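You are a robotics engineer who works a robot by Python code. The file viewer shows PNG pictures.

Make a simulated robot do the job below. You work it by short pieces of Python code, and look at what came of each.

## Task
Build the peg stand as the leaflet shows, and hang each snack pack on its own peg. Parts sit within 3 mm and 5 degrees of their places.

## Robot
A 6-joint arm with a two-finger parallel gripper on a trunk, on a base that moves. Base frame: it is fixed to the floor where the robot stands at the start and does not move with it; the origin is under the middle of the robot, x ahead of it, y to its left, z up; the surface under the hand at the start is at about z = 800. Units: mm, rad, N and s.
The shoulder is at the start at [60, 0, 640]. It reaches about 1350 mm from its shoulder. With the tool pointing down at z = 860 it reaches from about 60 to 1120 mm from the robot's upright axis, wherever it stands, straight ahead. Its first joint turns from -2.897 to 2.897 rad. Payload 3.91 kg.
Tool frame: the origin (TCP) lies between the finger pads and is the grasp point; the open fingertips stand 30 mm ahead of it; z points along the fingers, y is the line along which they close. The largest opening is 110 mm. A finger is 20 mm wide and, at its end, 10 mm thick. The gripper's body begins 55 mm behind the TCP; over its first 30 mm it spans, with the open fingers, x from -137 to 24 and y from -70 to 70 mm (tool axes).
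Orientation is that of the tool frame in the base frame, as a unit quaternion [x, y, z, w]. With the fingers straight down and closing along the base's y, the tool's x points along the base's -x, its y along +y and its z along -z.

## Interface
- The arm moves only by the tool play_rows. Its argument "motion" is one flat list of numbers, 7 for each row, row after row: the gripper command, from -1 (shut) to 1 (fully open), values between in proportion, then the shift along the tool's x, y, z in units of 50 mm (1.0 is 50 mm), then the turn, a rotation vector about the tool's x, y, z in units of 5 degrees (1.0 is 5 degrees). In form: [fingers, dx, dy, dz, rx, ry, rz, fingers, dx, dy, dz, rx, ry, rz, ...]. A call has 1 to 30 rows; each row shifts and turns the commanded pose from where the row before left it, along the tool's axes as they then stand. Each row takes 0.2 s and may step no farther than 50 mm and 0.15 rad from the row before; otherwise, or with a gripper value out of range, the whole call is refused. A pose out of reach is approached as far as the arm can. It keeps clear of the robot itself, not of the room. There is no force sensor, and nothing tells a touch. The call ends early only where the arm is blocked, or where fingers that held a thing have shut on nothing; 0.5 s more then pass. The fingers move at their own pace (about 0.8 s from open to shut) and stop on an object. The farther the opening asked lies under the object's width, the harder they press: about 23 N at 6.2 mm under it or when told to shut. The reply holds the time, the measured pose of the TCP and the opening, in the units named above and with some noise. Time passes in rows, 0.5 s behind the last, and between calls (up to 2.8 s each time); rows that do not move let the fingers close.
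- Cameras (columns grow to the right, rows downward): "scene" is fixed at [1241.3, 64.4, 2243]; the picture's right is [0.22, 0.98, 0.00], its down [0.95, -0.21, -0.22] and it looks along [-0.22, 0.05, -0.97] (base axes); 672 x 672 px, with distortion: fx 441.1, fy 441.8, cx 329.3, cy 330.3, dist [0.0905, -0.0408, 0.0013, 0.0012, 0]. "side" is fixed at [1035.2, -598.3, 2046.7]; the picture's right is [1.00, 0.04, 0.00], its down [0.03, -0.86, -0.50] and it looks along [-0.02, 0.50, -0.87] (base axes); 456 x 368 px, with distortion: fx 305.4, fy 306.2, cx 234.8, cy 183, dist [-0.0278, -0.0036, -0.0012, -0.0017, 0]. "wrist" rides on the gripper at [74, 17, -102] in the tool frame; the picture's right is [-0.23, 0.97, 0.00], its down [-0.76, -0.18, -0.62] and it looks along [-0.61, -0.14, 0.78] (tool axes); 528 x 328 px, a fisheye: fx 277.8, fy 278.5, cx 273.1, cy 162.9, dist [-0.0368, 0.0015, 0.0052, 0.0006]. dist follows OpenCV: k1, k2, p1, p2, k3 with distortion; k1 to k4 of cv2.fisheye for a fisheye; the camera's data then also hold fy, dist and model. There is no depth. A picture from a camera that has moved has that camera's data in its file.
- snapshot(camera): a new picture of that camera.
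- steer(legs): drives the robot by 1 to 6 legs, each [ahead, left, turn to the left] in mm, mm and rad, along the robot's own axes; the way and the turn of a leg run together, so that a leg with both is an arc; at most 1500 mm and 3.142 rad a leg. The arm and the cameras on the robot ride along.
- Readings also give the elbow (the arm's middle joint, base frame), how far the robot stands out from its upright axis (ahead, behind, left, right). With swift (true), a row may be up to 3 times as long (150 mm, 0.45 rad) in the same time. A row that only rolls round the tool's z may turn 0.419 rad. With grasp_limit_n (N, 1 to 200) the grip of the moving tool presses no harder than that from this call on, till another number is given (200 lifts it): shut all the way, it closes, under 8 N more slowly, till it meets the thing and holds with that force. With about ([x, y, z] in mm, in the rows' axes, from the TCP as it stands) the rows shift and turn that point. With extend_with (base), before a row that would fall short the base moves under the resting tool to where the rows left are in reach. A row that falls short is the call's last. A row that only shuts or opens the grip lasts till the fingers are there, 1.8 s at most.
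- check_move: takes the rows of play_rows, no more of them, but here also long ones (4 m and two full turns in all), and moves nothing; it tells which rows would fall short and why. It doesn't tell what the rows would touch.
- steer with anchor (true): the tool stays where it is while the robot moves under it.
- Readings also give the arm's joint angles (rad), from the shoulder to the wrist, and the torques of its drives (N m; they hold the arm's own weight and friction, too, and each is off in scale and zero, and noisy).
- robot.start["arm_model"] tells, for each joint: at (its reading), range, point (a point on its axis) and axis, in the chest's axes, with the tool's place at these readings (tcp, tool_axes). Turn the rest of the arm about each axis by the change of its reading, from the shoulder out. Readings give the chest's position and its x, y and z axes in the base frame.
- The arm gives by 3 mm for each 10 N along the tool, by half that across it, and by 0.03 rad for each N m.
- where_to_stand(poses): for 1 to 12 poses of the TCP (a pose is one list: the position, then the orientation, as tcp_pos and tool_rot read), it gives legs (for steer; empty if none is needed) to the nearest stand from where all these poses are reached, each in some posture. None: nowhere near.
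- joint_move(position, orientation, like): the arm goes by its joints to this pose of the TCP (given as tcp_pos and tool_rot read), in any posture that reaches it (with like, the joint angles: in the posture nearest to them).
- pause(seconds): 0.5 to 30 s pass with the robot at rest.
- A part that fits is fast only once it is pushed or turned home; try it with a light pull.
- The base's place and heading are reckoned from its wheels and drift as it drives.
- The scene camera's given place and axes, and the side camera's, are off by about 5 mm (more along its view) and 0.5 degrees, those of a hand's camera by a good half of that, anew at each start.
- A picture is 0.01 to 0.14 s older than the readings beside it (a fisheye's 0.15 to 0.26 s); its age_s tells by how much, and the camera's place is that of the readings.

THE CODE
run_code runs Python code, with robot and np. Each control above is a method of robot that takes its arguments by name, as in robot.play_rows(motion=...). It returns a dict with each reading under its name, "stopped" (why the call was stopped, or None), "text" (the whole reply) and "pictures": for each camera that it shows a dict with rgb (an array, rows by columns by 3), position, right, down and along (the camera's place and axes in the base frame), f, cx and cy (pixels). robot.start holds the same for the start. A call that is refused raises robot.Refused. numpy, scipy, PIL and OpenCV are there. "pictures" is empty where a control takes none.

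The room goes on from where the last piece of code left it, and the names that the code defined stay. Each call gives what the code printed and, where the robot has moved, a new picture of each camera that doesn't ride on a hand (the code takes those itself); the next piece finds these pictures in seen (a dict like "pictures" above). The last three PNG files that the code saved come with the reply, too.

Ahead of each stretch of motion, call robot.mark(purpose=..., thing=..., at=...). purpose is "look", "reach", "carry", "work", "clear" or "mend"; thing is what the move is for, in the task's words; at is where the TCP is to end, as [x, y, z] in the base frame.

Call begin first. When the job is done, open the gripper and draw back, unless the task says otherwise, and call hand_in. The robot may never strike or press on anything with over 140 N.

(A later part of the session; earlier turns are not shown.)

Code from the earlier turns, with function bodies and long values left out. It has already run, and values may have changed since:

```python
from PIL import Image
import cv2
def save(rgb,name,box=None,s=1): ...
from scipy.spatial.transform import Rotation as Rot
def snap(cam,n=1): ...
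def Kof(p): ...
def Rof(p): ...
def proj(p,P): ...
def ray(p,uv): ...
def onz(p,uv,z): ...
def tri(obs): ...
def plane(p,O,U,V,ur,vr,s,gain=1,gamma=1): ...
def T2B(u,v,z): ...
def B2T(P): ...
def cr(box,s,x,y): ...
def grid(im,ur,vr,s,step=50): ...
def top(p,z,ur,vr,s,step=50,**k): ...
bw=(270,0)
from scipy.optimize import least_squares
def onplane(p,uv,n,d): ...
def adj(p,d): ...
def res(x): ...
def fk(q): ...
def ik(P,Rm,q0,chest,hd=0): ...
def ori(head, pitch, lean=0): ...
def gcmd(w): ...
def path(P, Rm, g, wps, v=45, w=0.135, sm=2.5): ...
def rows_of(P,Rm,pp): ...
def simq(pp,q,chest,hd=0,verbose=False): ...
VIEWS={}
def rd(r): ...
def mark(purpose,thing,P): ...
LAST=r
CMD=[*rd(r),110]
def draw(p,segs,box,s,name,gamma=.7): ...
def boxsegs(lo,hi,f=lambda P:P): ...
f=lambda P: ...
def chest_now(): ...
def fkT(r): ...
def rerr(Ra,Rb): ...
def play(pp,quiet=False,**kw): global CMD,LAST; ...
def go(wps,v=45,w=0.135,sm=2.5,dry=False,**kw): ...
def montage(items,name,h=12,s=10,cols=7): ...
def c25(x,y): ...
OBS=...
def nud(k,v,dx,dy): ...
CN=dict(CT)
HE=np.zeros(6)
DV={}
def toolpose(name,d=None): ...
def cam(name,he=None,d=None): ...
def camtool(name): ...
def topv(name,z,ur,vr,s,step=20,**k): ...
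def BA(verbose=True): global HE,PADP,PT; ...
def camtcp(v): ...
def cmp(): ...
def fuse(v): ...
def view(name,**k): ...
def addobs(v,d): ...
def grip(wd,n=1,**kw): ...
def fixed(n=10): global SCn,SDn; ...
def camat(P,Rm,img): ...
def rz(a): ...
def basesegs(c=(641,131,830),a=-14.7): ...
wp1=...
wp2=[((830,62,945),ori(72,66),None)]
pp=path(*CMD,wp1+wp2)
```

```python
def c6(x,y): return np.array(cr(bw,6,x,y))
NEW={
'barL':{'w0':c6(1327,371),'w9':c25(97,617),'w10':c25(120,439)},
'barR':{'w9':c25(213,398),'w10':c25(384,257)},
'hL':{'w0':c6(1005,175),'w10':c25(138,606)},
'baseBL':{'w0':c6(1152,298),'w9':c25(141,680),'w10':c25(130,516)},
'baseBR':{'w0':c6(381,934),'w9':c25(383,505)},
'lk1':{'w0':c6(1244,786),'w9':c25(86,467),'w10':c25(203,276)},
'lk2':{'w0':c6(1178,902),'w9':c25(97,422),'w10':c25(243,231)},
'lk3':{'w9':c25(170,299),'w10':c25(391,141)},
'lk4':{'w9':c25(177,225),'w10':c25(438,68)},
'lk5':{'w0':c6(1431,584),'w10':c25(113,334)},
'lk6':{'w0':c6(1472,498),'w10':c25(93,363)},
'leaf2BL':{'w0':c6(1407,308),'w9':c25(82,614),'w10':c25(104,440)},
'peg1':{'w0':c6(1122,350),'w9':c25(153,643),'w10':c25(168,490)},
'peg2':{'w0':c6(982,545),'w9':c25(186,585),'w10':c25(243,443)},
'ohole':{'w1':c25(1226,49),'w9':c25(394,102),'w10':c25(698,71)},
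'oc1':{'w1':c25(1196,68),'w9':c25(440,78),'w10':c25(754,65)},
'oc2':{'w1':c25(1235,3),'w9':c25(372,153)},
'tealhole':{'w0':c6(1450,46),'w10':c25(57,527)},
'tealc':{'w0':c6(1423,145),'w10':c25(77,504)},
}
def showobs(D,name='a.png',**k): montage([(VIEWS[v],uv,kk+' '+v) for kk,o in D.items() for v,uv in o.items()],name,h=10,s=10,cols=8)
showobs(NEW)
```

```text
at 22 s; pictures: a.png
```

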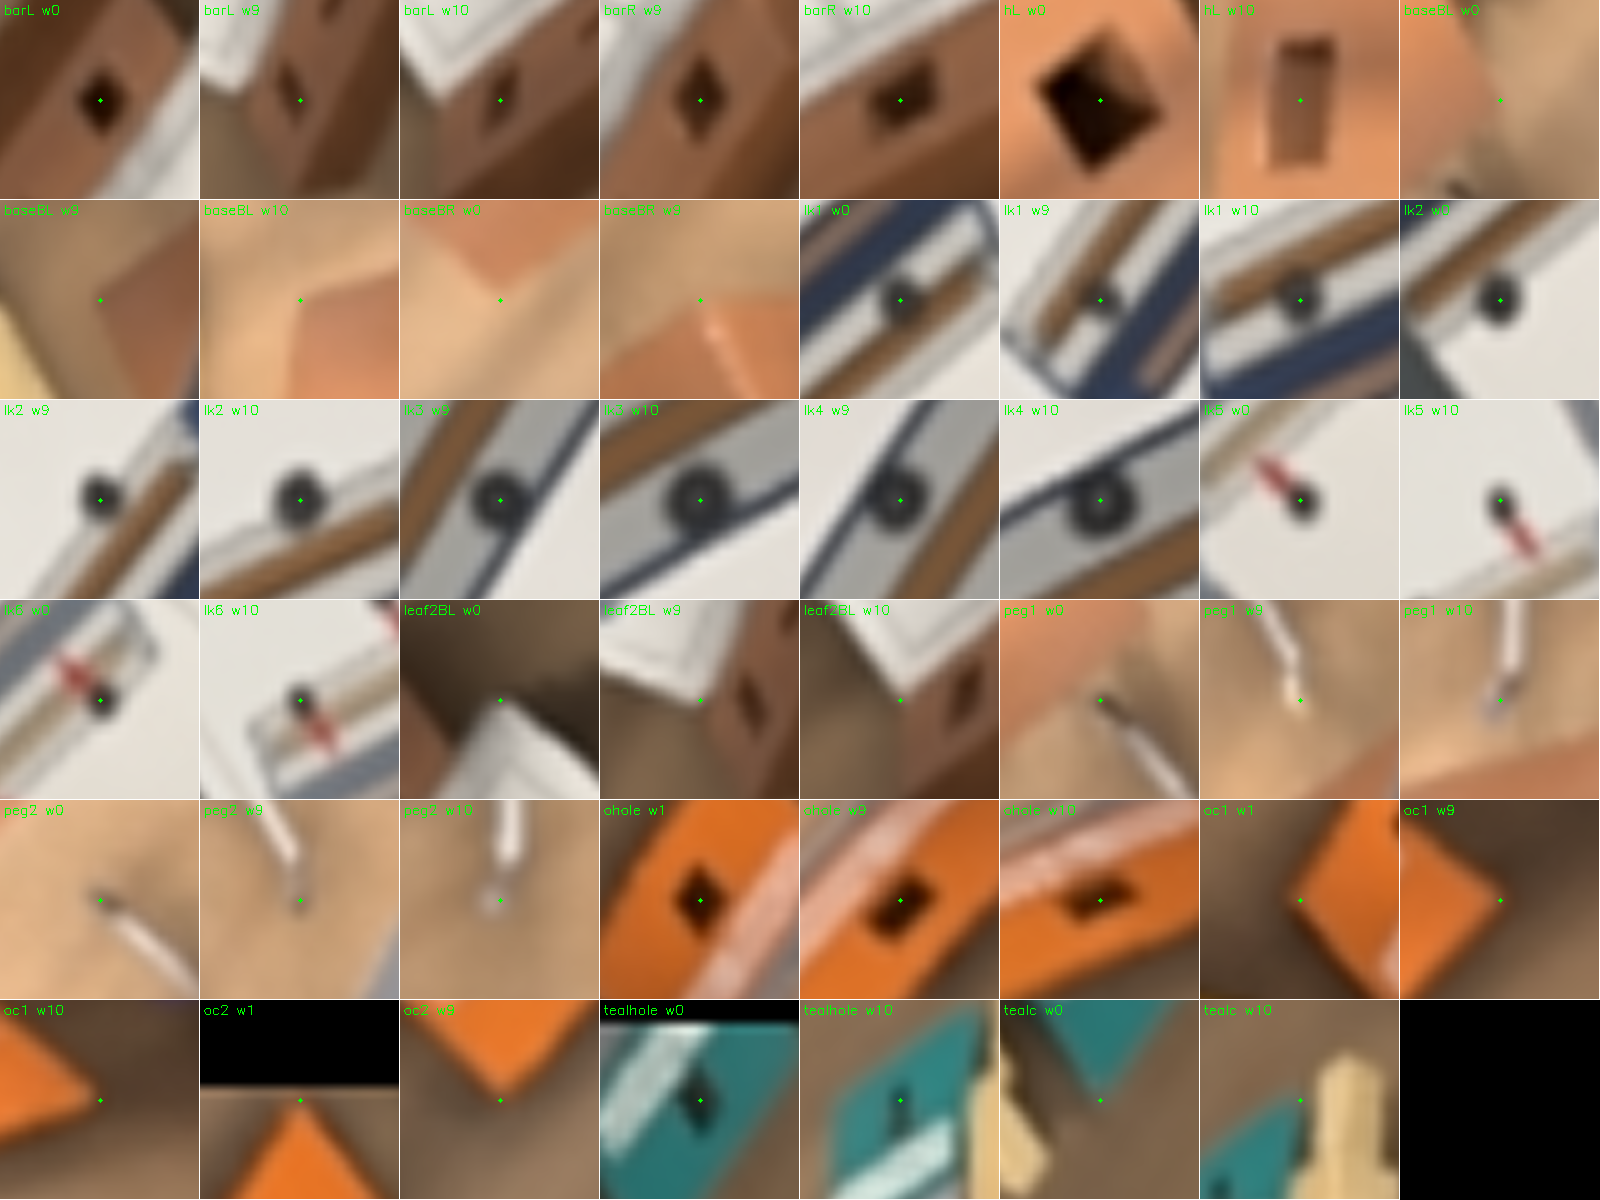

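```python
OBS.update(NEW); nud('barL','w9',-.9,-.7); nud('baseBR','w0',0,-.7); nud('hL','w10',0,.3); nud('lk5','w10',0,.4);nud('lk5','w0',.3,0)
del OBS['plFR']; del OBS['rc2']['w3']; del OBS['labTL']
nud('peg1','w10',-.7,1);nud('peg2','w10',-.9,.3);nud('peg1','w9',0,.3)
BA()
zb=PT['hL'][2]
save(topv('w0',zb,(470,810),(10,240),5,10),'a.png')
save(np.hstack([topv('w10',zb,(470,810),(10,240),2.8,10),topv('w9',zb,(470,810),(10,240),2.8,10)]),'b.png')
cmp()
```

```text
HE [ 1.41 -0.85  5.28 -1.06  6.95 -3.08] sd [0.38 0.72 1.31 2.52 2.05 2.13]
w0 d [ 4.17  0.17 -0.15 -0.55 -0.14  2.04] rms 0.22 []
w1 d [-0.42 -0.08  0.35  1.12  0.5  -0.46] rms 0.31 []
w10 d [-0.87  0.85 -0.19  0.91 -2.74  4.98] rms 0.29 []
w2 d [ 0.27 -0.29 -0.42 -1.25 -0.87  1.74] rms 0.33 []
w3 d [ 0.04 -0.26  0.55 -2.25  2.18 -4.11] rms 0.55 [('knob2', array([-0.3, -1.4]))]
w4 d [-0.29  0.62 -0.32  1.83 -0.87  2.28] rms 0.30 []
w9 d [ 1.55 -0.79  0.2  -1.24  1.91 -6.62] rms 0.23 []
pad [-0.25  0.96  0.35] [[-0.17  0.22  0.35  0.67  0.8   0.53 -0.3  -1.24 -0.64]
 [ 0.22 -0.1  -0.09  0.08 -0.33  0.76  0.28 -0.37  0.06]]
rhole [1306.44  178.87  806.31] [1.   1.07 1.8 ]
rc1 [1324.37   47.14  805.62] [0.91 0.78 1.46]
rc2 [1381.46   69.84  803.45] [0.98 0.74 1.48]
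rc3 [1272.15  181.54  805.23] [1.01 1.09 1.82]
rc4 [1328.73  201.5   808.32] [1.03 1.14 1.59]
knob1 [1492.72  116.01  880.84] [0.92 0.72 1.28]
knob2 [1593.02  173.64  878.75] [1.09 1.06 1.33]
plFL [1429.4   104.98  864.76] [0.92 0.9  1.71]
plBL [1428.1   181.25  865.07] [0.91 0.84 1.32]
Bfar [1514.6    67.17  817.27] [0.95 0.65 1.28]
Bnear [1516.53   51.16  817.71] [1.2  0.66 1.48]
leafBL [1301.53  324.4   805.18] [1.28 1.52 1.84]
labBR [1568.88  101.05  811.71] [1.08 0.74 1.4 ]
labTR [1569.2   101.49  834.3 ] [1.07 0.73 1.31]
barL [493.   287.07 821.12] [5.08 3.92 3.94]
barR [722.48 287.7  822.99] [2.4  3.59 3.55]
hL [531.12 154.81 832.26] [4.55 2.47 3.64]
baseBL [524.71 211.67 831.84] [4.65 3.   3.66]
baseBR [785.04 147.04 832.37] [2.04 2.07 3.69]
lk1 [601.93 340.06 847.67] [3.86 4.44 3.53]
lk2 [641.85 344.03 854.69] [3.41 4.49 3.44]
lk3 [748.92 341.88 853.34] [2.18 4.05 3.15]
lk4 [790.68 352.57 874.99] [1.8  3.96 2.85]
lk5 [513.91 343.26 853.76] [4.92 4.79 3.7 ]
lk6 [485.   339.02 849.69] [5.24 4.73 3.78]
leaf2BL [451.07 314.34 806.76] [5.65 4.43 4.34]
peg1 [537.23 230.56 811.5 ] [4.54 3.22 3.93]
peg2 [606.73 231.61 811.73] [3.77 3.18 3.9 ]
ohole [926.84 339.82 806.69] [1.18 2.96 3.09]
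oc1 [956.94 326.64 806.3 ] [1.15 2.89 3.11]
oc2 [895.07 327.17 802.77] [1.68 4.02 4.58]
tealhole [380.95 270.81 806.05] [6.37 4.11 4.52]
tealc [412.53 279.4  807.11] [6.07 4.26 4.48]
w1 cam-cmd [-1.33  1.7  -0.93] [-1.36 -1.07 -0.88] tcp-cmd [-0.66  0.85 -0.46] [-0.68 -0.53 -0.44] BA-cmd [-1.09  0.77 -0.12] [ 0.44 -0.03 -0.9 ]
w2 cam-cmd [-1.07  1.35 -0.45] [ 4.34 -0.75 -3.52] tcp-cmd [-0.78  0.89 -0.77] [ 3.51 -0.62 -3.45] BA-cmd [-0.51  0.6  -1.19] [ 2.26 -1.49 -1.71]
w3 cam-cmd [-2.63 -0.54  1.36] [ 0.48 -0.09  3.16] tcp-cmd [-2.01 -0.41  0.68] [ 2.17 -0.33  2.25] BA-cmd [-1.97 -0.67  1.22] [-0.07  1.85 -1.85]
w4 cam-cmd [-0.86  0.21 -0.32] [0.48 0.18 1.91] tcp-cmd [-1.04 -0.03 -0.66] [-0.09  0.09  1.7 ] BA-cmd [-1.34  0.59 -0.97] [ 1.74 -0.78  3.98]
w5 cam-cmd [-2.28  0.46 -0.09] [-0.52  1.47  1.76] tcp-cmd [-0.86 -0.32  0.31] [-0.59  0.74  1.63] BA-cmd [-0.86 -0.32  0.31] [-0.59  0.74  1.63]
w6 cam-cmd [-1.68  0.31 -0.04] [0.24 1.85 2.64] tcp-cmd [-1.   -0.12 -0.32] [0.92 1.23 3.14] BA-cmd [-1.   -0.12 -0.32] [0.92 1.23 3.14]
w7 cam-cmd [-0.62 -0.02  1.05] [-0.27  1.84  3.96] tcp-cmd [-1.14  0.25  0.63] [0.21 2.28 3.55] BA-cmd [-1.14  0.25  0.63] [0.21 2.28 3.55]
w8 cam-cmd [-0.69 -0.17  1.04] [-0.17  2.69  4.16] tcp-cmd [-1.22  0.07  0.62] [0.26 2.71 3.65] BA-cmd [-1.22  0.07  0.62] [0.26 2.71 3.65]
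w9 cam-cmd [-2.64  1.94  1.67] [-2.7  -3.02  1.4 ] tcp-cmd [-1.72  1.18  1.74] [-2.48 -2.44  1.95] BA-cmd [-0.18  0.4   1.94] [-3.73 -0.52 -4.67]
w10 cam-cmd [-1.81  0.84  1.69] [ 2.52 -3.18  1.65] tcp-cmd [-1.19  0.33  1.34] [ 0.46 -2.24  2.3 ] BA-cmd [-2.06  1.18  1.15] [ 1.37 -4.98  7.29]
at 22 s; pictures: a.png, b.png
```

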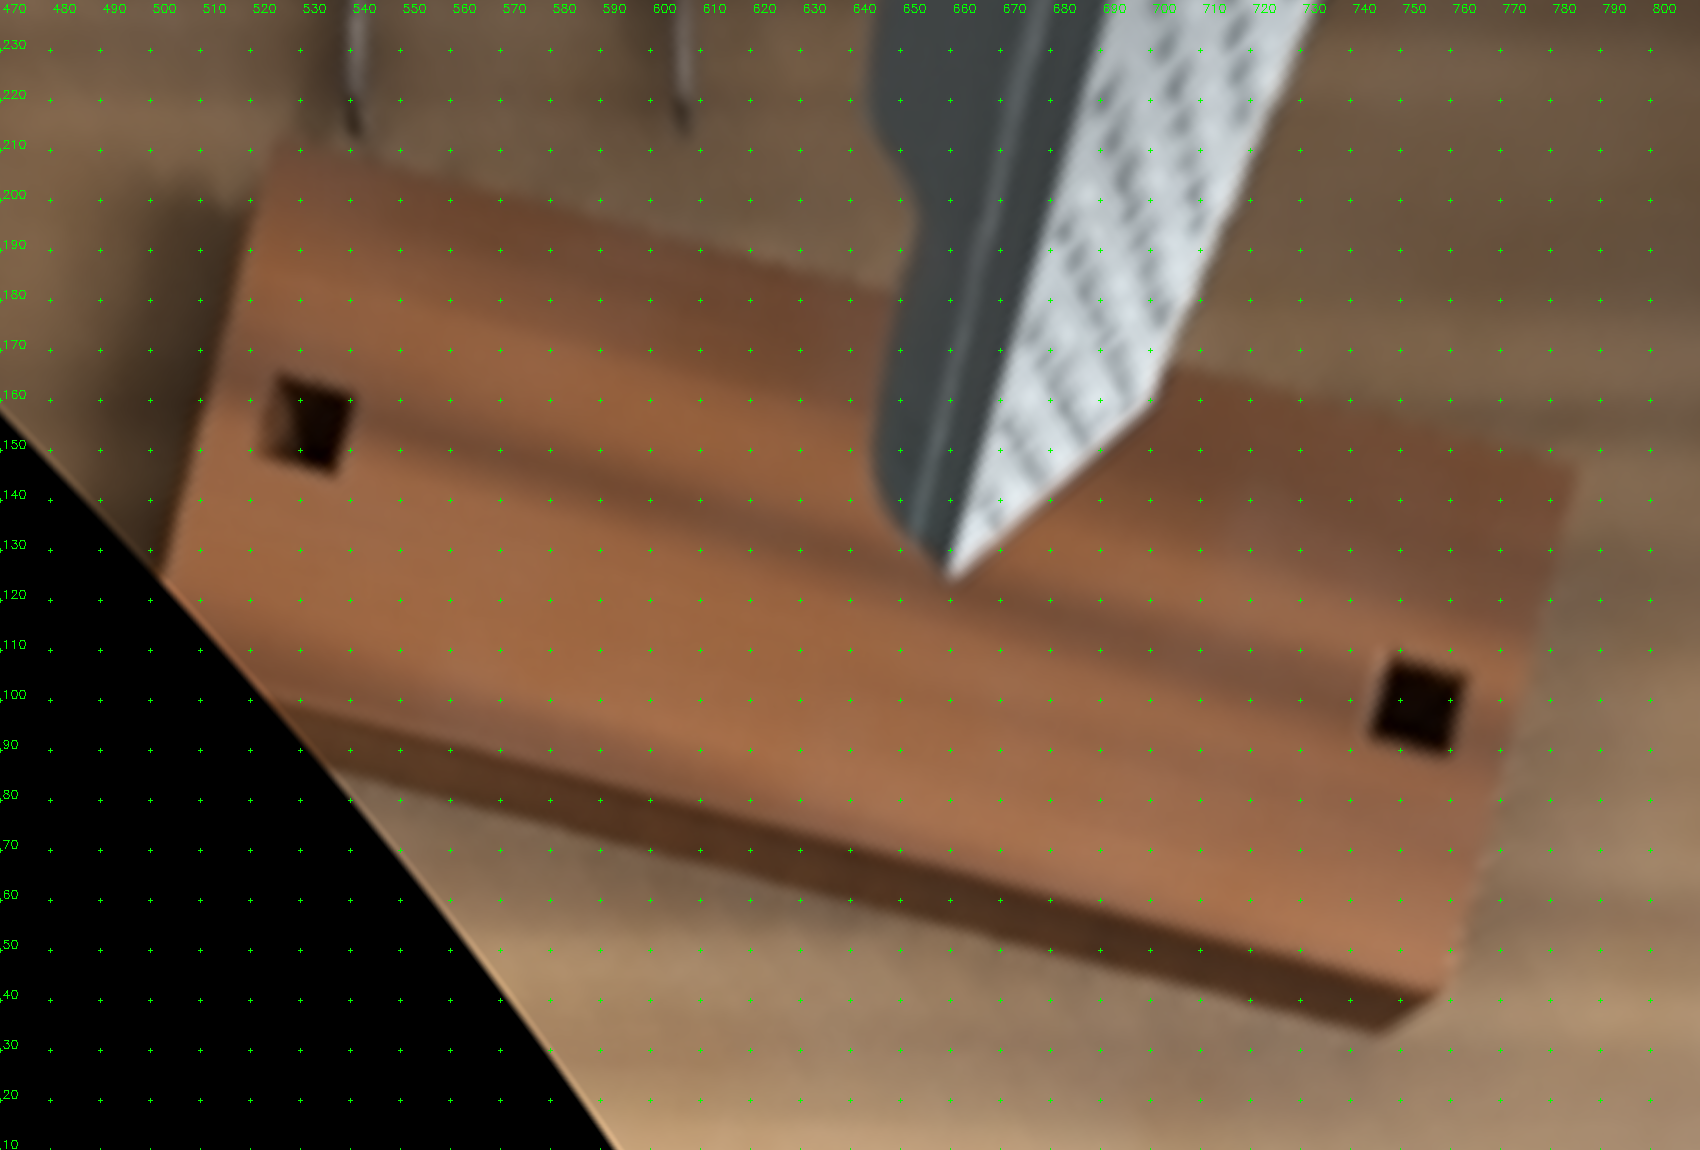

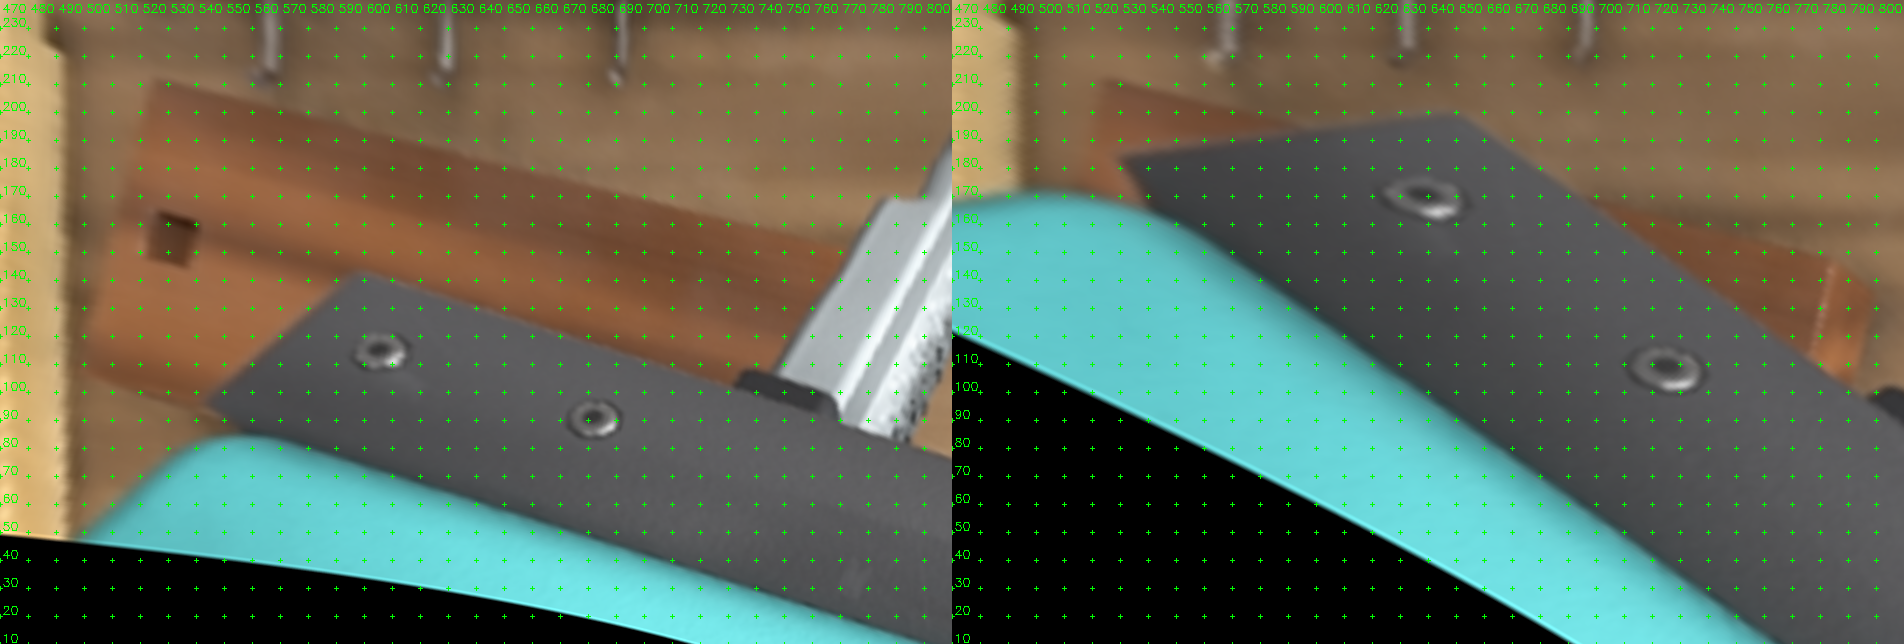

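```python
go([((765,70,922),ori(75.8,70),None),((750,72,902),None,None,20)]); view('w11')
save(VIEWS['w11']['rgb'],'a.png',(235,130,315,225),10)
```

```text
t 23.8 cmd [750.  72. 902.] dP [-1.98  1.2   1.6 ] dR [-1.22 -3.38  2.18] | fk [-2.47 -0.85  2.06] [ 1.94 -3.93  2.24] w 15.0 stop None
   q [-1.426, -0.351, 0.0, 2.456, -1.614, 0.768, -1.157] tau [-0.29, -4.05, -1.23, -21.01, -0.63, 1.02, 0.45] chest [496.4, -259.6, 639.1]
w11 cam-cmd [-1.54  1.81 -0.63] [-0.08 -3.33  1.05]
at 24 s; pictures: scene, side, w11.png, a.png
```

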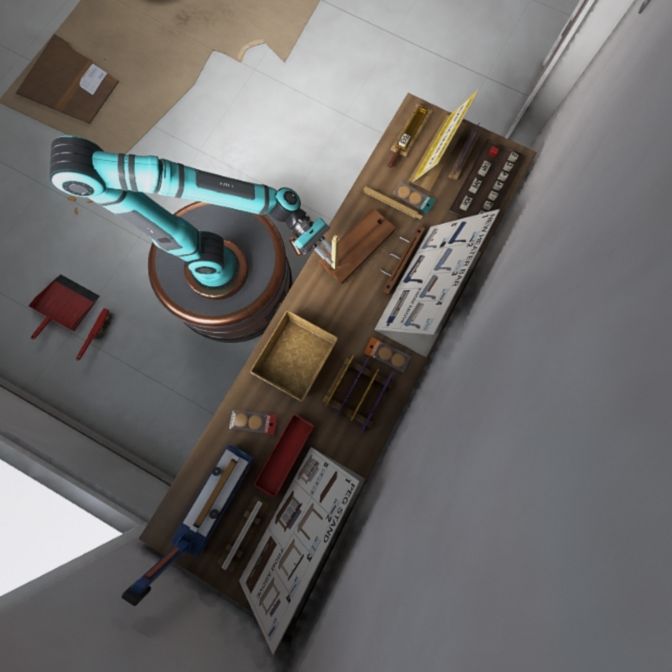

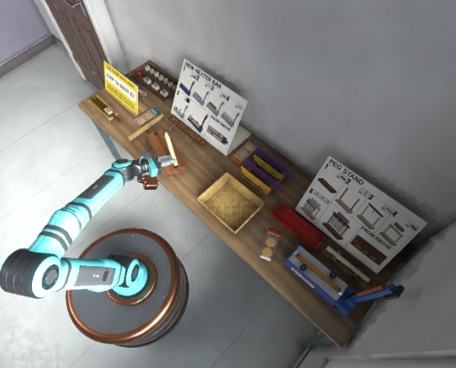

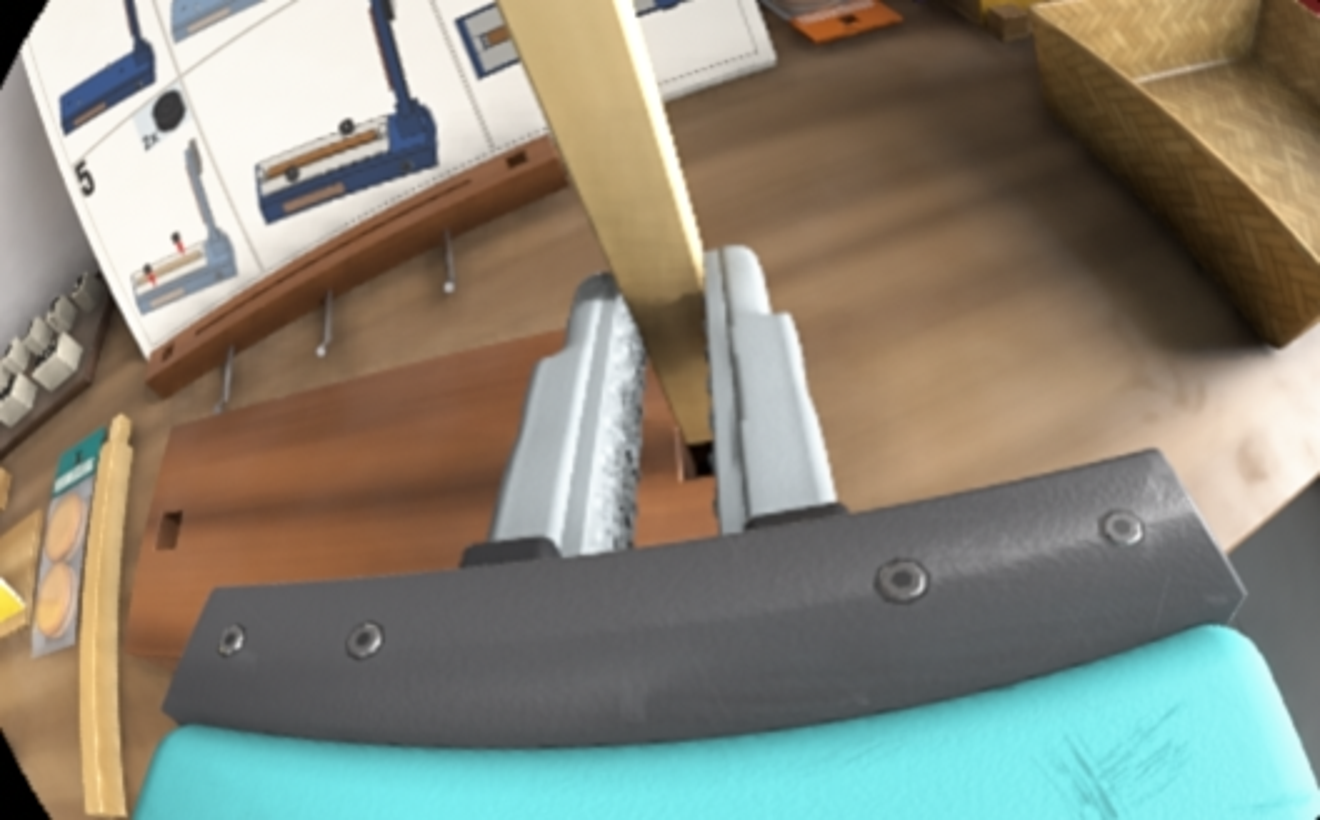

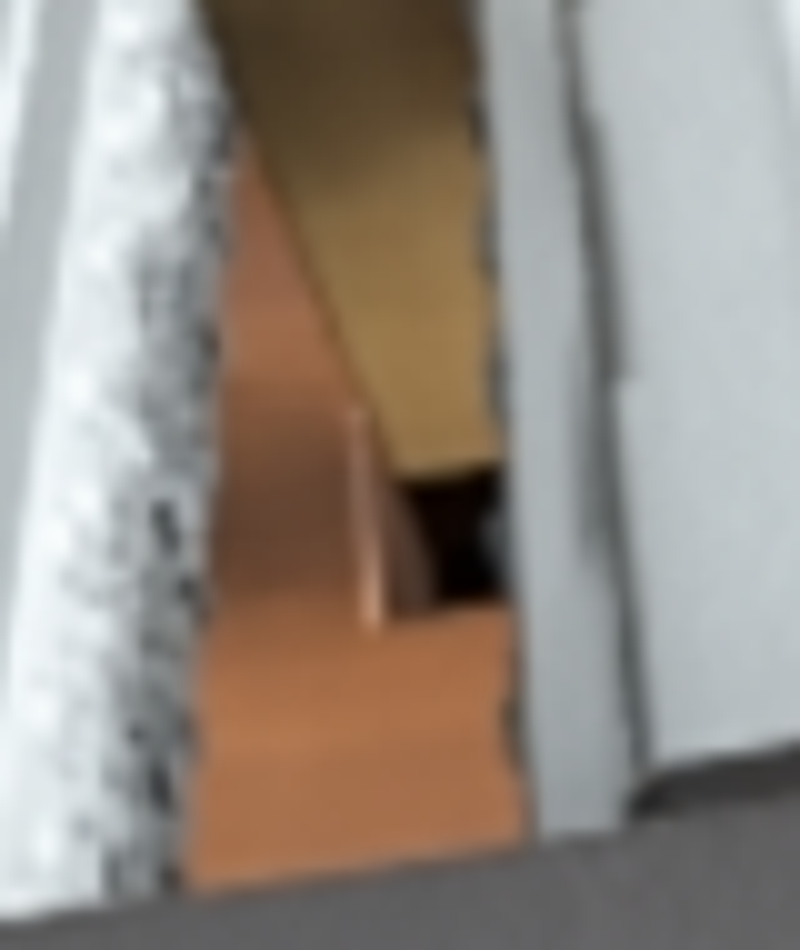

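```python
from scipy.ndimage import map_coordinates, gaussian_filter1d
def edgepts(c,a,b,n=20,rng=3,minc=2,chroma=False):
    a=np.array(a,float);b=np.array(b,float); ts=(np.arange(n)+.5)/n; out=[]
    img=c['rgbf']
    if chroma: img=img/(img.sum(2,keepdims=True)+5)*600
    for t in ts:
        uv=proj(c,a+t*(b-a)); d=proj(c,a+(t+1e-3)*(b-a))-uv; d/=np.linalg.norm(d); nn=np.array([-d[1],d[0]])
        if not(2<uv[0]<img.shape[1]-3 and 2<uv[1]<img.shape[0]-3): continue
        s=np.arange(-rng-1.5,rng+1.51,.1)
        G=uv+s[:,None,None]*nn+np.array([-1,0,1])[None,:,None]*d
        pr=cv2.remap(img.astype(np.float32),G[...,0].astype(np.float32),G[...,1].astype(np.float32),cv2.INTER_CUBIC,borderMode=cv2.BORDER_REPLICATE).mean(1)
        g=np.linalg.norm(gaussian_filter1d(pr,5,axis=0,order=1,mode='nearest'),axis=1)*10
        g2=g[15:-15]; i=np.argmax(g2)
        if i in(0,len(g2)-1) or g2[i]<minc: continue
        out.append(uv+s[15+i]*nn)
    return np.array(out).reshape(-1,2)
def lineres(c,a,b,uv):
    if len(uv)==0: return np.zeros(0)
    n=np.cross(a-c['position'],b-c['position']); n/=np.linalg.norm(n)
    return ray(c,uv)@n*c['f']
def postframe(x,a0):
    # x: y offset, axis distance from TCP, L, three small turns; frame axes: n (away from camera), y, up
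    a=np.radians(a0); n=np.array([np.sin(a),0,np.cos(a)]); up=np.array([np.cos(a),0,-np.sin(a)]); y=np.array([0,1.,0])
    F=np.array([y,n,up]).T@Rot.from_rotvec(np.array(x[3:6])/1000).as_matrix()
    return y*x[0]+n*x[1]-F[:,2]*x[2],F
def fitpost(name,x0,a0,W=16,low=(1,24),hi=(66,122),foot=5.5):
    c=camtool(name); x=np.array(x0,float); h=W/2
    S=[((-h,-h,hi[0]),(-h,-h,hi[1]),25),((h,h,hi[0]+6),(h,h,hi[1]),25),((-h,-h,low[0]),(-h,-h,low[1]),10),((-h+1.2,-h,0),(-h+foot,-h,0),4)]
    for it in range(2):
        O,F=postframe(x,a0); E=[edgepts(c,O+F@a,O+F@b,n,rng=5 if it==0 else 2) for a,b,n in S]
        def f(y):
            O,F=postframe(np.r_[y,0],a0); return np.concatenate([lineres(c,O+F@s[0],O+F@s[1],e) for s,e in zip(S,E)]+[(y-x[:5])*1e-3])
        o=least_squares(f,x[:5],loss='soft_l1',f_scale=.3); x[:5]=o.x
    print(name,x,'rms %.2f'%o.fun.std(),[len(e) for e in E]); return x
for nme in['w8','w9','w10','w11']: xp=fitpost(nme,[0,26.6,57.5,0,0,0],20)
c=cam('w11'); ks=['barL','barR','hL','baseBL','lk1','lk2','lk5','lk6','leaf2BL','peg2','ohole','oc1','oc2','tealhole','tealc']
montage([(VIEWS['w11'],proj(c,PT[k]),k) for k in ks],'c.png',h=10,cols=8)
```

```text
w8 [ 0.01 29.63 60.8   2.77  2.85  0.  ] rms 0.11 [25, 21, 10, 4]
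w9 [ 0.07 30.05 63.95 30.41  4.51  0.  ] rms 0.23 [24, 23, 10, 4]
w10 [  0.22  28.96  56.79 -30.3   -2.33   0.  ] rms 0.59 [25, 19, 10, 4]
w11 [-0.09 31.66 68.02 32.41  6.28  0.  ] rms 0.35 [25, 22, 10, 4]
at 24 s; pictures: c.png
```

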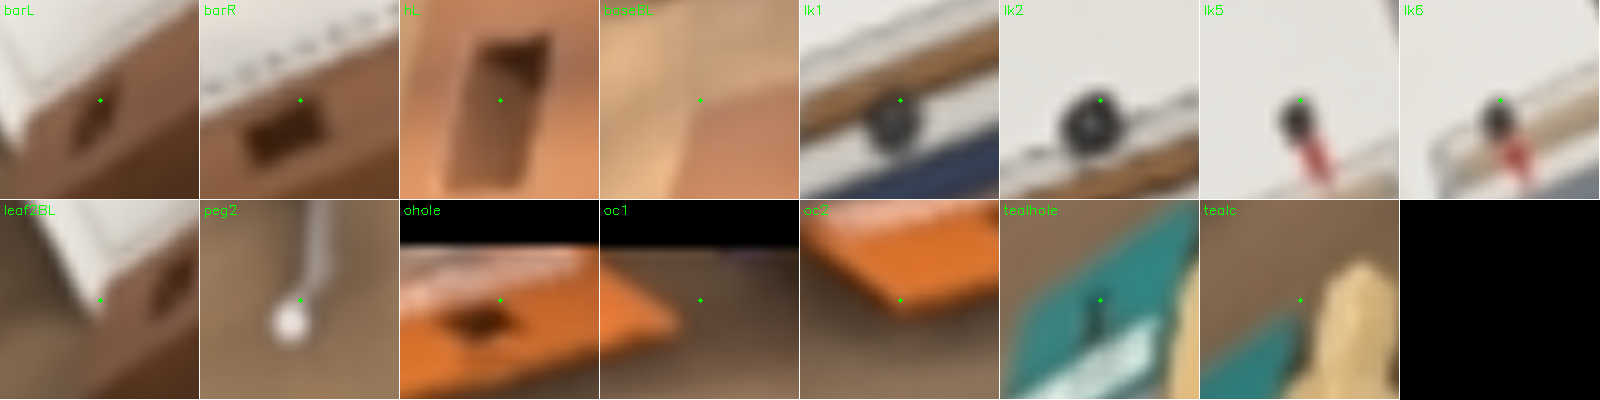

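```python
addobs('w11',{'barL':(-.5,1.5),'barR':(-1.4,3.3),'hL':(-.2,1.4),'baseBL':(-.3,-.2),'lk1':(-.9,2.4),'lk2':(-.8,2.6),'lk5':(-.3,2.0),'lk6':(-.1,1.9),'leaf2BL':(-.2,1.6),'peg2':(-1,2.1),'ohole':(-1.9,2.4),'oc1':(-1.5,2.7),'tealhole':(-.5,1.7),'tealc':(-.1,.8)})
def c10(x,y): return np.array(cr((235,130),10,x,y))
w0c=cam('w0'); print(onz(cam('w11'),c10(381,621),832.3))
OBS['hR_fl']={'w0':proj(w0c,[743.3,92.3,zb]),'w11':c10(381,621)}
OBS['peg3']={'w9':c25(228,515),'w10':c25(335,386),'w11':c25(449,288)}
OBS['big']={'w10':c25(90,226),'w11':c25(168,111)}
OBS['bskF']={'w10':c25(1096,410),'w11':c25(1278,349)}
OBS['leaf2BR']={'w9':c25(350,190),'w11':c25(777,61)}
BA()
for nme in['w8','w9','w10','w11']:
    c=camtool(nme); O,F=postframe([0,27.7,58.5,2.7,2.8,0],20)
    o=[]
    for a,b,n in[((-8,-8,100),(-8,-8,120),10),((-8,-8,66),(-8,-8,86),10),((-8,-8,2),(-8,-8,20),10),((-6.8,-8,0),(-2.5,-8,0),4)]:
        e=edgepts(c,O+F@a,O+F@b,n); o.append(np.median(lineres(c,O+F@a,O+F@b,e)))
    print(nme,np.array(o))
```

```text
[741.11  92.07 832.3 ]
HE [ 1.45 -0.75  5.32 -0.94  6.65 -3.21] sd [0.36 0.69 1.26 2.35 1.95 2.05]
w0 d [ 1.43  0.2  -0.22 -0.83  0.18  3.95] rms 0.21 []
w1 d [-0.19  0.08  0.23  1.46  0.08 -1.18] rms 0.31 []
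w10 d [-1.93  0.95 -0.77 -0.69 -1.55  5.96] rms 0.31 []
w11 d [ 0.32 -0.28  0.79  2.47 -1.56 -0.2 ] rms 0.24 [('baseBL', array([-0.1,  1.2]))]
w2 d [ 0.36 -0.28 -0.43 -1.19 -0.96  1.53] rms 0.33 []
w3 d [ 0.05 -0.29  0.55 -2.27  2.21 -4.12] rms 0.55 [('knob2', array([-0.3, -1.4]))]
w4 d [-0.31  0.59 -0.22  1.83 -0.8   2.32] rms 0.30 []
w9 d [ 1.27 -0.66  0.08 -1.78  2.25 -6.02] rms 0.26 []
pad [-0.26  0.92  0.2 ] [[-0.12  0.27  0.34  0.65  0.8   0.55 -0.29 -1.29 -0.59]
 [ 0.2  -0.12 -0.1   0.06 -0.34  0.74  0.25 -0.38  0.04]]
rhole [1306.76  178.81  806.62] [0.97 1.06 1.75]
rc1 [1324.62   47.2   805.88] [0.9  0.77 1.41]
rc2 [1381.68   69.85  803.72] [0.98 0.74 1.43]
rc3 [1272.51  181.5   805.52] [0.98 1.08 1.77]
rc4 [1329.05  201.39  808.65] [1.01 1.14 1.53]
knob1 [1492.82  115.96  881.07] [0.91 0.72 1.25]
knob2 [1593.05  173.5   879.01] [1.07 1.05 1.3 ]
plFL [1429.55  104.91  865.07] [0.91 0.9  1.67]
plBL [1428.29  181.13  865.36] [0.89 0.83 1.27]
Bfar [1514.7    67.15  817.56] [0.94 0.64 1.24]
Bnear [1516.64   51.17  818.02] [1.19 0.66 1.43]
leafBL [1301.94  324.15  805.57] [1.24 1.5  1.79]
labBR [1568.95  100.99  812.04] [1.07 0.74 1.37]
labTR [1569.26  101.43  834.59] [1.06 0.72 1.28]
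barL [489.09 288.61 819.08] [3.04 2.95 2.61]
barR [719.35 291.1  818.77] [1.28 2.41 2.22]
hL [527.64 155.57 830.14] [2.73 1.97 2.36]
baseBL [521.76 212.88 830.44] [2.79 2.33 2.42]
baseBR [783.21 148.21 829.81] [1.27 1.63 2.5 ]
lk1 [598.24 342.61 845.13] [2.15 3.14 2.29]
lk2 [638.52 346.86 851.95] [1.86 3.11 2.21]
lk3 [746.73 344.49 850.84] [1.71 3.67 2.76]
lk4 [788.84 355.35 872.61] [1.4  3.59 2.5 ]
lk5 [509.85 345.48 851.43] [2.93 3.57 2.47]
lk6 [480.74 341.25 847.25] [3.17 3.56 2.55]
leaf2BL [446.69 316.16 804.26] [3.49 3.36 2.93]
peg1 [533.63 231.85 809.2 ] [2.7  2.47 2.63]
peg2 [603.37 233.08 809.23] [2.12 2.4  2.51]
ohole [925.99 343.39 802.88] [1.   2.2  2.28]
oc1 [956.53 329.84 802.4 ] [1.02 2.1  2.3 ]
oc2 [894.07 330.02 799.51] [1.46 3.62 4.14]
tealhole [376.76 271.15 804.5 ] [4.06 3.18 3.08]
tealc [408.28 281.12 805.04] [3.83 3.25 3.02]
hR_fl [741.35  93.61 829.73] [0.94 2.41 4.53]
peg3 [672.34 236.14 806.24] [1.56 2.26 2.41]
big [538.89 381.64 911.24] [4.46 6.69 2.54]
bskF [983.2   55.09 797.95] [2.85 1.33 3.63]
leaf2BR [868.61 322.95 799.89] [1.07 2.41 2.41]
w8 [ 1.53  1.09  0.8  -0.8 ]
w9 [ 1.06  1.24  1.6  -1.1 ]
w10 [ 1.07  2.23  0.   -0.55]
w11 [ 1.07  2.32  1.8  -0.8 ]
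at 24 s; pictures: none, as the robot has not moved
```

```python
v=view('w11b',n=12,show=False); print(v['age_s'],VIEWS['w11']['age_s'])
def flow(n1,n2,uvs,win=15):
    g1=cv2.cvtColor(VIEWS[n1]['rgb'],cv2.COLOR_RGB2GRAY); g2=cv2.cvtColor(VIEWS[n2]['rgb'],cv2.COLOR_RGB2GRAY)
    p=np.array(uvs,np.float32).reshape(-1,1,2)
    q,st,er=cv2.calcOpticalFlowPyrLK(g1,g2,p,None,winSize=(win,win),maxLevel=2,criteria=(3,50,.001))
    return (q-p).reshape(-1,2)
print(flow('w11','w11b',[OBS[k]['w11'] for k in OBS if 'w11' in OBS[k]]).T)
save(np.clip(128+4*(v['rgbf']-VIEWS['w11']['rgbf']),0,255).astype(np.uint8),'a.png',s=2)
```

```text
w11b cam-cmd [-1.54  1.81 -0.63] [-0.08 -3.33  1.05]
0.238 0.238
[[-0.   -0.   -0.   -0.11  0.   -0.   -0.01 -0.01 -0.   -0.01 -0.04 -0.06 -0.02  0.01  0.    0.02 -0.    0.03 -0.02]
 [-0.04 -0.02  0.02  0.03 -0.01 -0.02 -0.03 -0.02 -0.03  0.01 -0.01  0.02  0.03  0.02  0.04  0.01  0.    0.01 -0.01]]
at 24 s; pictures: a.png
```

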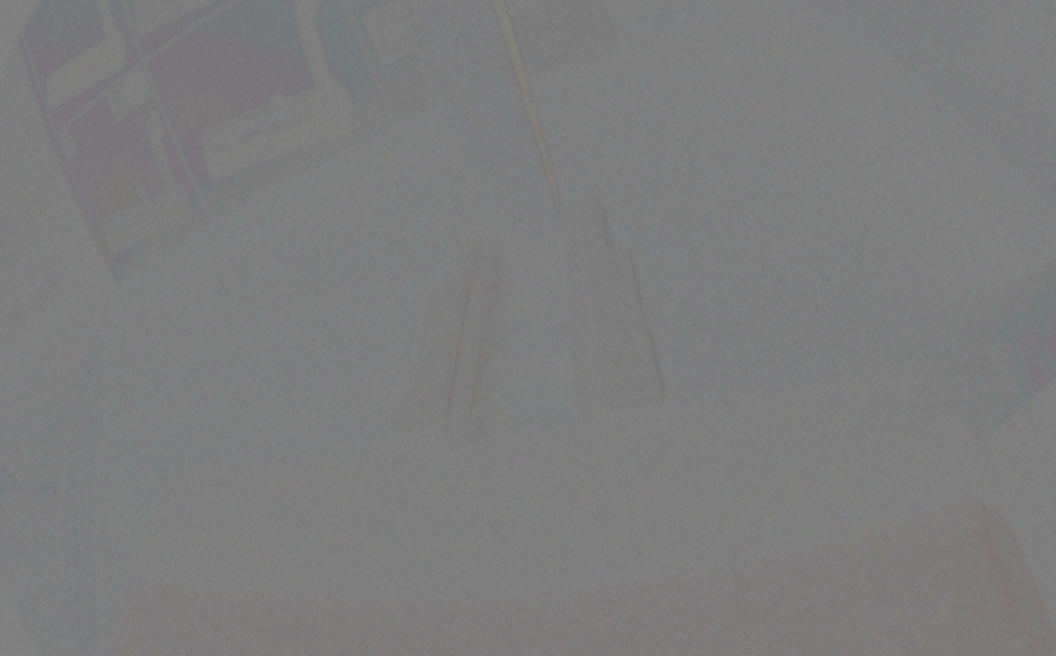

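```python
def go(wps,v=45,w=0.135,sm=2.5,dry=False,hold=1,**kw):
    pp=path(CMD[0],CMD[1],CMD[2],wps,v,w,sm)
    if dry:
        simq(pp,np.array(LAST['joint angles']),*chest_now()); return pp
    return play(pp+[pp[-1]]*hold,**kw)
ct=camtool('w11'); footuv=c10(399,482)
a=np.radians(20); nT=np.array([np.sin(a),0,np.cos(a)])
fc=onplane(ct,footuv,nT,27.7-8); print('foot corner tool',fc)
bx=rz(-14.1)[:,0]; by=rz(-14.1)[:,1]
def footerr(name,huv,zb,fc):
    c=cam(name); P,Rm=toolpose(name); Fw=P+Rm@fc; Hw=onz(c,huv,zb); d=Hw-Fw
    rr=(Fw-c['position']); rr=rr/-rr[2]
    print('foot',Fw,'hole',Hw,'hole-foot (along, back, z)',np.array([d@bx,d@by,d[2]]),'ray/mm',rr@bx,rr@by); return d,rr
d,rr=footerr('w11',c10(381,621),829.8,fc)
v=VIEWS['w11']; Fnow=v['tcp']+v['R']@fc; Hw=onz(cam('w11'),c10(381,621),829.8); print(Fnow)
tgt=Hw+0.4*bx+0.4*by-3*rr
print(tgt-Fnow)
go([(CMD[0]+tgt-Fnow,None,None)],v=8,sm=1.5); view('w12',show=False)
save(VIEWS['w12']['rgb'],'a.png',(255,150,295,200),20)
```

```text
foot corner tool [-47.23  -7.51  38.15]
foot [746.37  94.26 845.88] hole [741.36  93.62 829.8 ] hole-foot (along, back, z) [ -4.7   -1.84 -16.08] ray/mm -0.1563587851085846 0.5555585792653466
[745.95  94.4  845.03]
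[ -4.06  -2.22 -12.23]
t 24.9 cmd [745.94  69.78 889.77] dP [ 0.52 -0.1  -0.37] dR [ 1.03 -2.83  2.93] | fk [-1.16 -0.82  2.15] [ 2.87 -3.44  2.57] w 15.0 stop None
   q [-1.436, -0.339, 0.0, 2.473, -1.639, 0.778, -1.115] tau [-0.44, -1.4, -2.04, -19.85, -0.23, 0.75, 0.35] chest [496.3, -259.7, 639.1]
w12 cam-cmd [-1.69  0.87 -0.15] [ 1.84 -4.21  3.79]
at 25 s; pictures: scene, side, a.png
```

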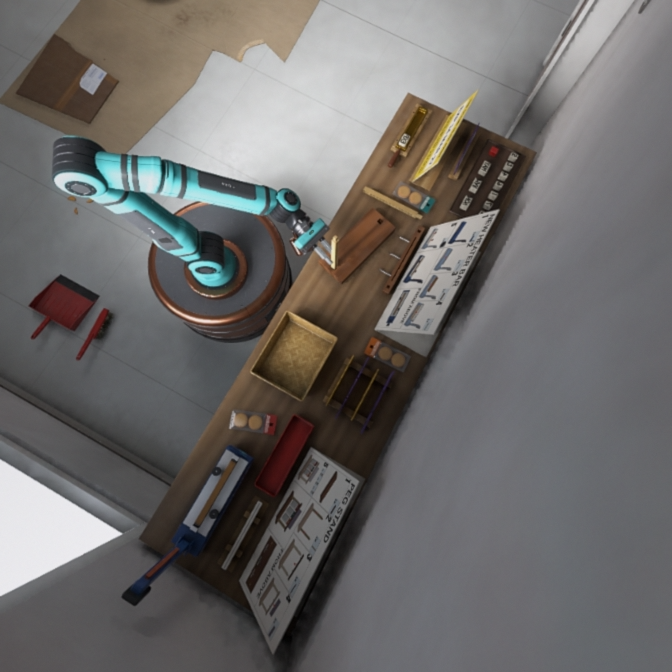

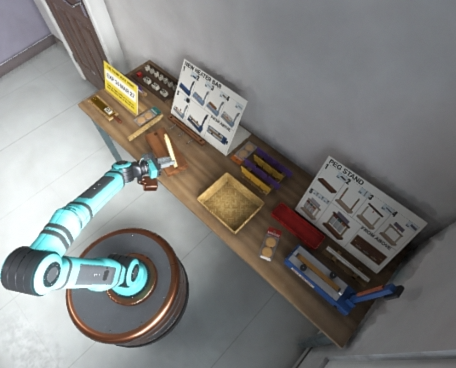

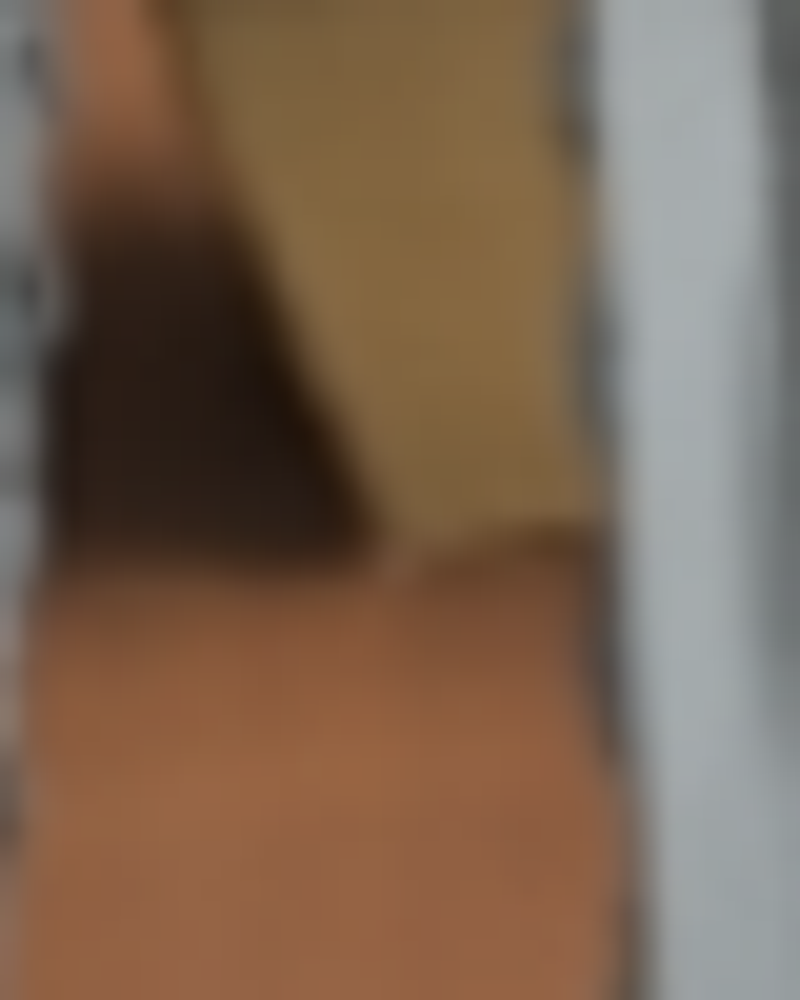

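```python
def track(n1,n2,win=13):
    ks=[k for k in OBS if n1 in OBS[k] and k in PT]; c1,c2=cam(n1),cam(n2)
    g1=cv2.cvtColor(VIEWS[n1]['rgb'],cv2.COLOR_RGB2GRAY); g2=cv2.cvtColor(VIEWS[n2]['rgb'],cv2.COLOR_RGB2GRAY)
    out=[]
    for k in ks:
        u1=np.array(OBS[k][n1]); u2=u1+proj(c2,PT[k])-proj(c1,PT[k])
        if min(u1.min(),u2.min())<7 or u2[0]>520: continue
        T=cv2.getRectSubPix(g1.astype(np.float32),(win,win),tuple(map(float,u1)))
        def sc(u):
            I=cv2.getRectSubPix(g2.astype(np.float32),(win,win),tuple(map(float,u))); return np.corrcoef(T.ravel(),I.ravel())[0,1]
        for st,rg in((1,4),(.25,4),(.05,5)):
            cand=[u2+st*np.array([i,j]) for i in range(-rg,rg+1) for j in range(-rg,rg+1)]; s=[sc(u) for u in cand]; u2=cand[int(np.argmax(s))]
        if max(s)>.93: OBS[k][n2]=u2; out.append(k)
    print('tracked',out)
track('w11','w12')
BA(False)
print(PT['hR_fl'],PT['hL'],PT['baseBR'],proj(cam('w12'),PT['hR_fl']),footuv)
d,rr=footerr('w12',proj(cam('w12'),PT['hR_fl']),PT['hR_fl'][2],fc)
d,rr=footerr('w12',(275,178.1),PT['hR_fl'][2],fc)
save(VIEWS['w12']['rgb'],'a.png',s=2.5)
```

```text
tracked ['barL', 'barR', 'hL', 'lk1', 'lk2', 'lk5', 'lk6', 'leaf2BL', 'tealhole', 'tealc', 'peg3', 'big', 'bskF', 'leaf2BR']
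HE [ 1.48 -0.9   5.66 -0.8   6.58 -3.72] sd [0.36 0.69 1.26 2.32 1.95 2.04]
w0 d [ 2.74  0.67 -0.28 -0.89  0.09  2.56] rms 0.20 []
w1 d [-0.2   0.06  0.24  1.43  0.07 -1.14] rms 0.32 []
w10 d [-1.39  0.67 -0.77 -0.57 -1.57  4.31] rms 0.33 []
w11 d [ 1.19 -0.5   1.07  2.38 -1.93 -1.75] rms 0.22 [('baseBL', array([-0.1,  1.2]))]
w12 d [-1.08  0.53 -0.04  0.08  0.02  3.22] rms 0.15 []
w2 d [ 0.33 -0.33 -0.46 -1.31 -0.85  1.51] rms 0.33 []
w3 d [ 0.07 -0.28  0.53 -2.37  2.11 -4.06] rms 0.54 [('knob2', array([-0.3, -1.4]))]
w4 d [-0.31  0.63 -0.19  1.86 -0.79  2.33] rms 0.30 []
w9 d [ 1.47 -0.77  0.   -2.13  2.18 -7.18] rms 0.27 []
pad [-0.27  0.88  0.42] [[-0.08  0.29  0.3   0.61  0.8   0.54 -0.3  -1.35 -0.55]
 [ 0.25 -0.05 -0.13  0.05 -0.3   0.71  0.25 -0.35  0.02]]
[742.4   93.37 830.5 ] [529.39 155.58 830.36] [784.21 147.84 830.48] [274.82 176.83] [274.45 177.75]
foot [741.9   91.71 832.06] hole [742.4   93.37 830.5 ] hole-foot (along, back, z) [ 0.08  1.73 -1.56] ray/mm -0.16073705369209776 0.5528104430741947
foot [741.9   91.71 832.06] hole [742.2   92.42 830.5 ] hole-foot (along, back, z) [ 0.13  0.76 -1.56] ray/mm -0.16073705369209776 0.5528104430741947
at 25 s; pictures: a.png
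```

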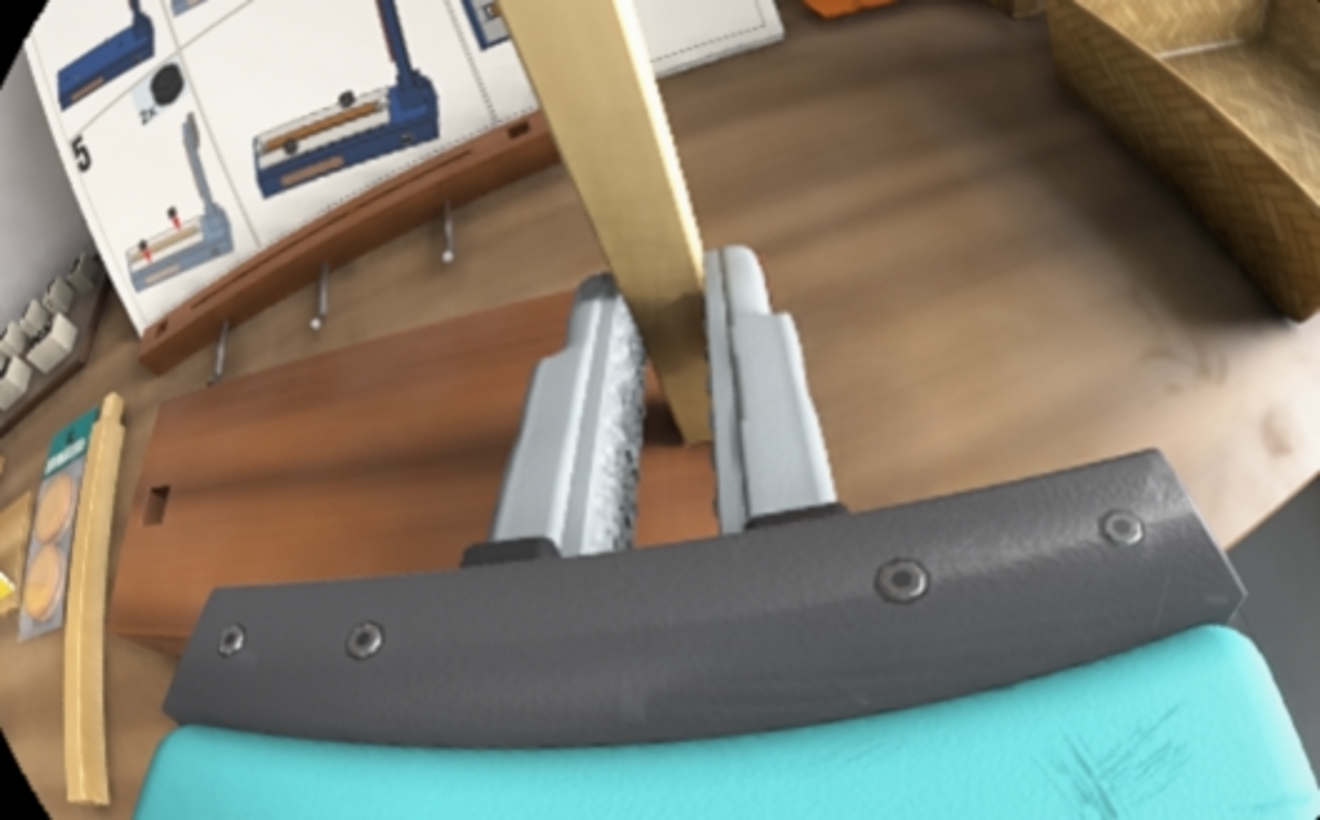

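```python
P=CMD[0]+0.5*bx+1.7*by
go([(P+[0,0,-1],None,None,2),(P+[0,0,-6.5],None,None,3)],sm=1); view('w13',show=False)
track('w12','w13')
def locate(name):
    ks=[k for k in OBS if name in OBS[k] and k in PT]; X=np.array([PT[k] for k in ks]); U=np.array([OBS[k][name] for k in ks]); sc=np.array([1,1,1,1e-3,1e-3,1e-3])
    o=least_squares(lambda d:np.r_[((proj(cam(name,None,d*sc),X)-U)/.3).ravel(),d/[1.2,1.2,1.2,4,4,4]],np.zeros(6),loss='soft_l1',f_scale=2)
    DV[name]=o.x*sc; P,Rm=toolpose(name); print(name,'located',P,'-cmd',P-VIEWS[name]['cmd'][0],rerr(Rm,VIEWS[name]['cmd'][1]))
locate('w12');locate('w13')
def zoom(names,box,s,fn='a.png',gamma=1):
    ims=[np.array(Image.fromarray((255*(VIEWS[n]['rgbf']/255)**gamma).astype(np.uint8)).crop(box).resize(((box[2]-box[0])*s,(box[3]-box[1])*s),Image.BICUBIC)) for n in names]
    Image.fromarray(np.hstack(ims)).save(fn)
zoom(['w12','w13'],(255,150,295,200),16)
zoom(['w12','w13'],(180,0,320,200),4,'b.png')
```

```text
t 26.0 cmd [746.84  71.31 883.27] dP [-0.69 -2.18  5.93] dR [16.3  -2.34  1.77] | fk [-2.37 -2.04  7.23] [16.8  -4.68  1.22] w 15.1 stop None
   q [-1.438, -0.333, 0.0, 2.478, -1.665, 0.787, -1.086] tau [-1.01, 6.33, -0.97, -10.19, 1.38, -1.53, 0.22] chest [496.1, -260.2, 639.2]
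w13 cam-cmd [-1.81 -0.5   5.8 ] [17.53 -2.44  2.9 ]
tracked ['barL', 'barR', 'hL', 'lk1', 'lk2', 'lk5', 'lk6', 'leaf2BL', 'tealhole', 'tealc', 'peg3', 'big', 'bskF', 'leaf2BR']
w12 located [744.16  70.84 889.45] -cmd [-1.79  1.06 -0.32] [ 1.38 -3.67  6.57]
w13 located [744.37  70.21 888.38] -cmd [-2.47 -1.09  5.12] [13.29 -1.53  6.1 ]
at 26 s; pictures: scene, side, a.png, b.png
```

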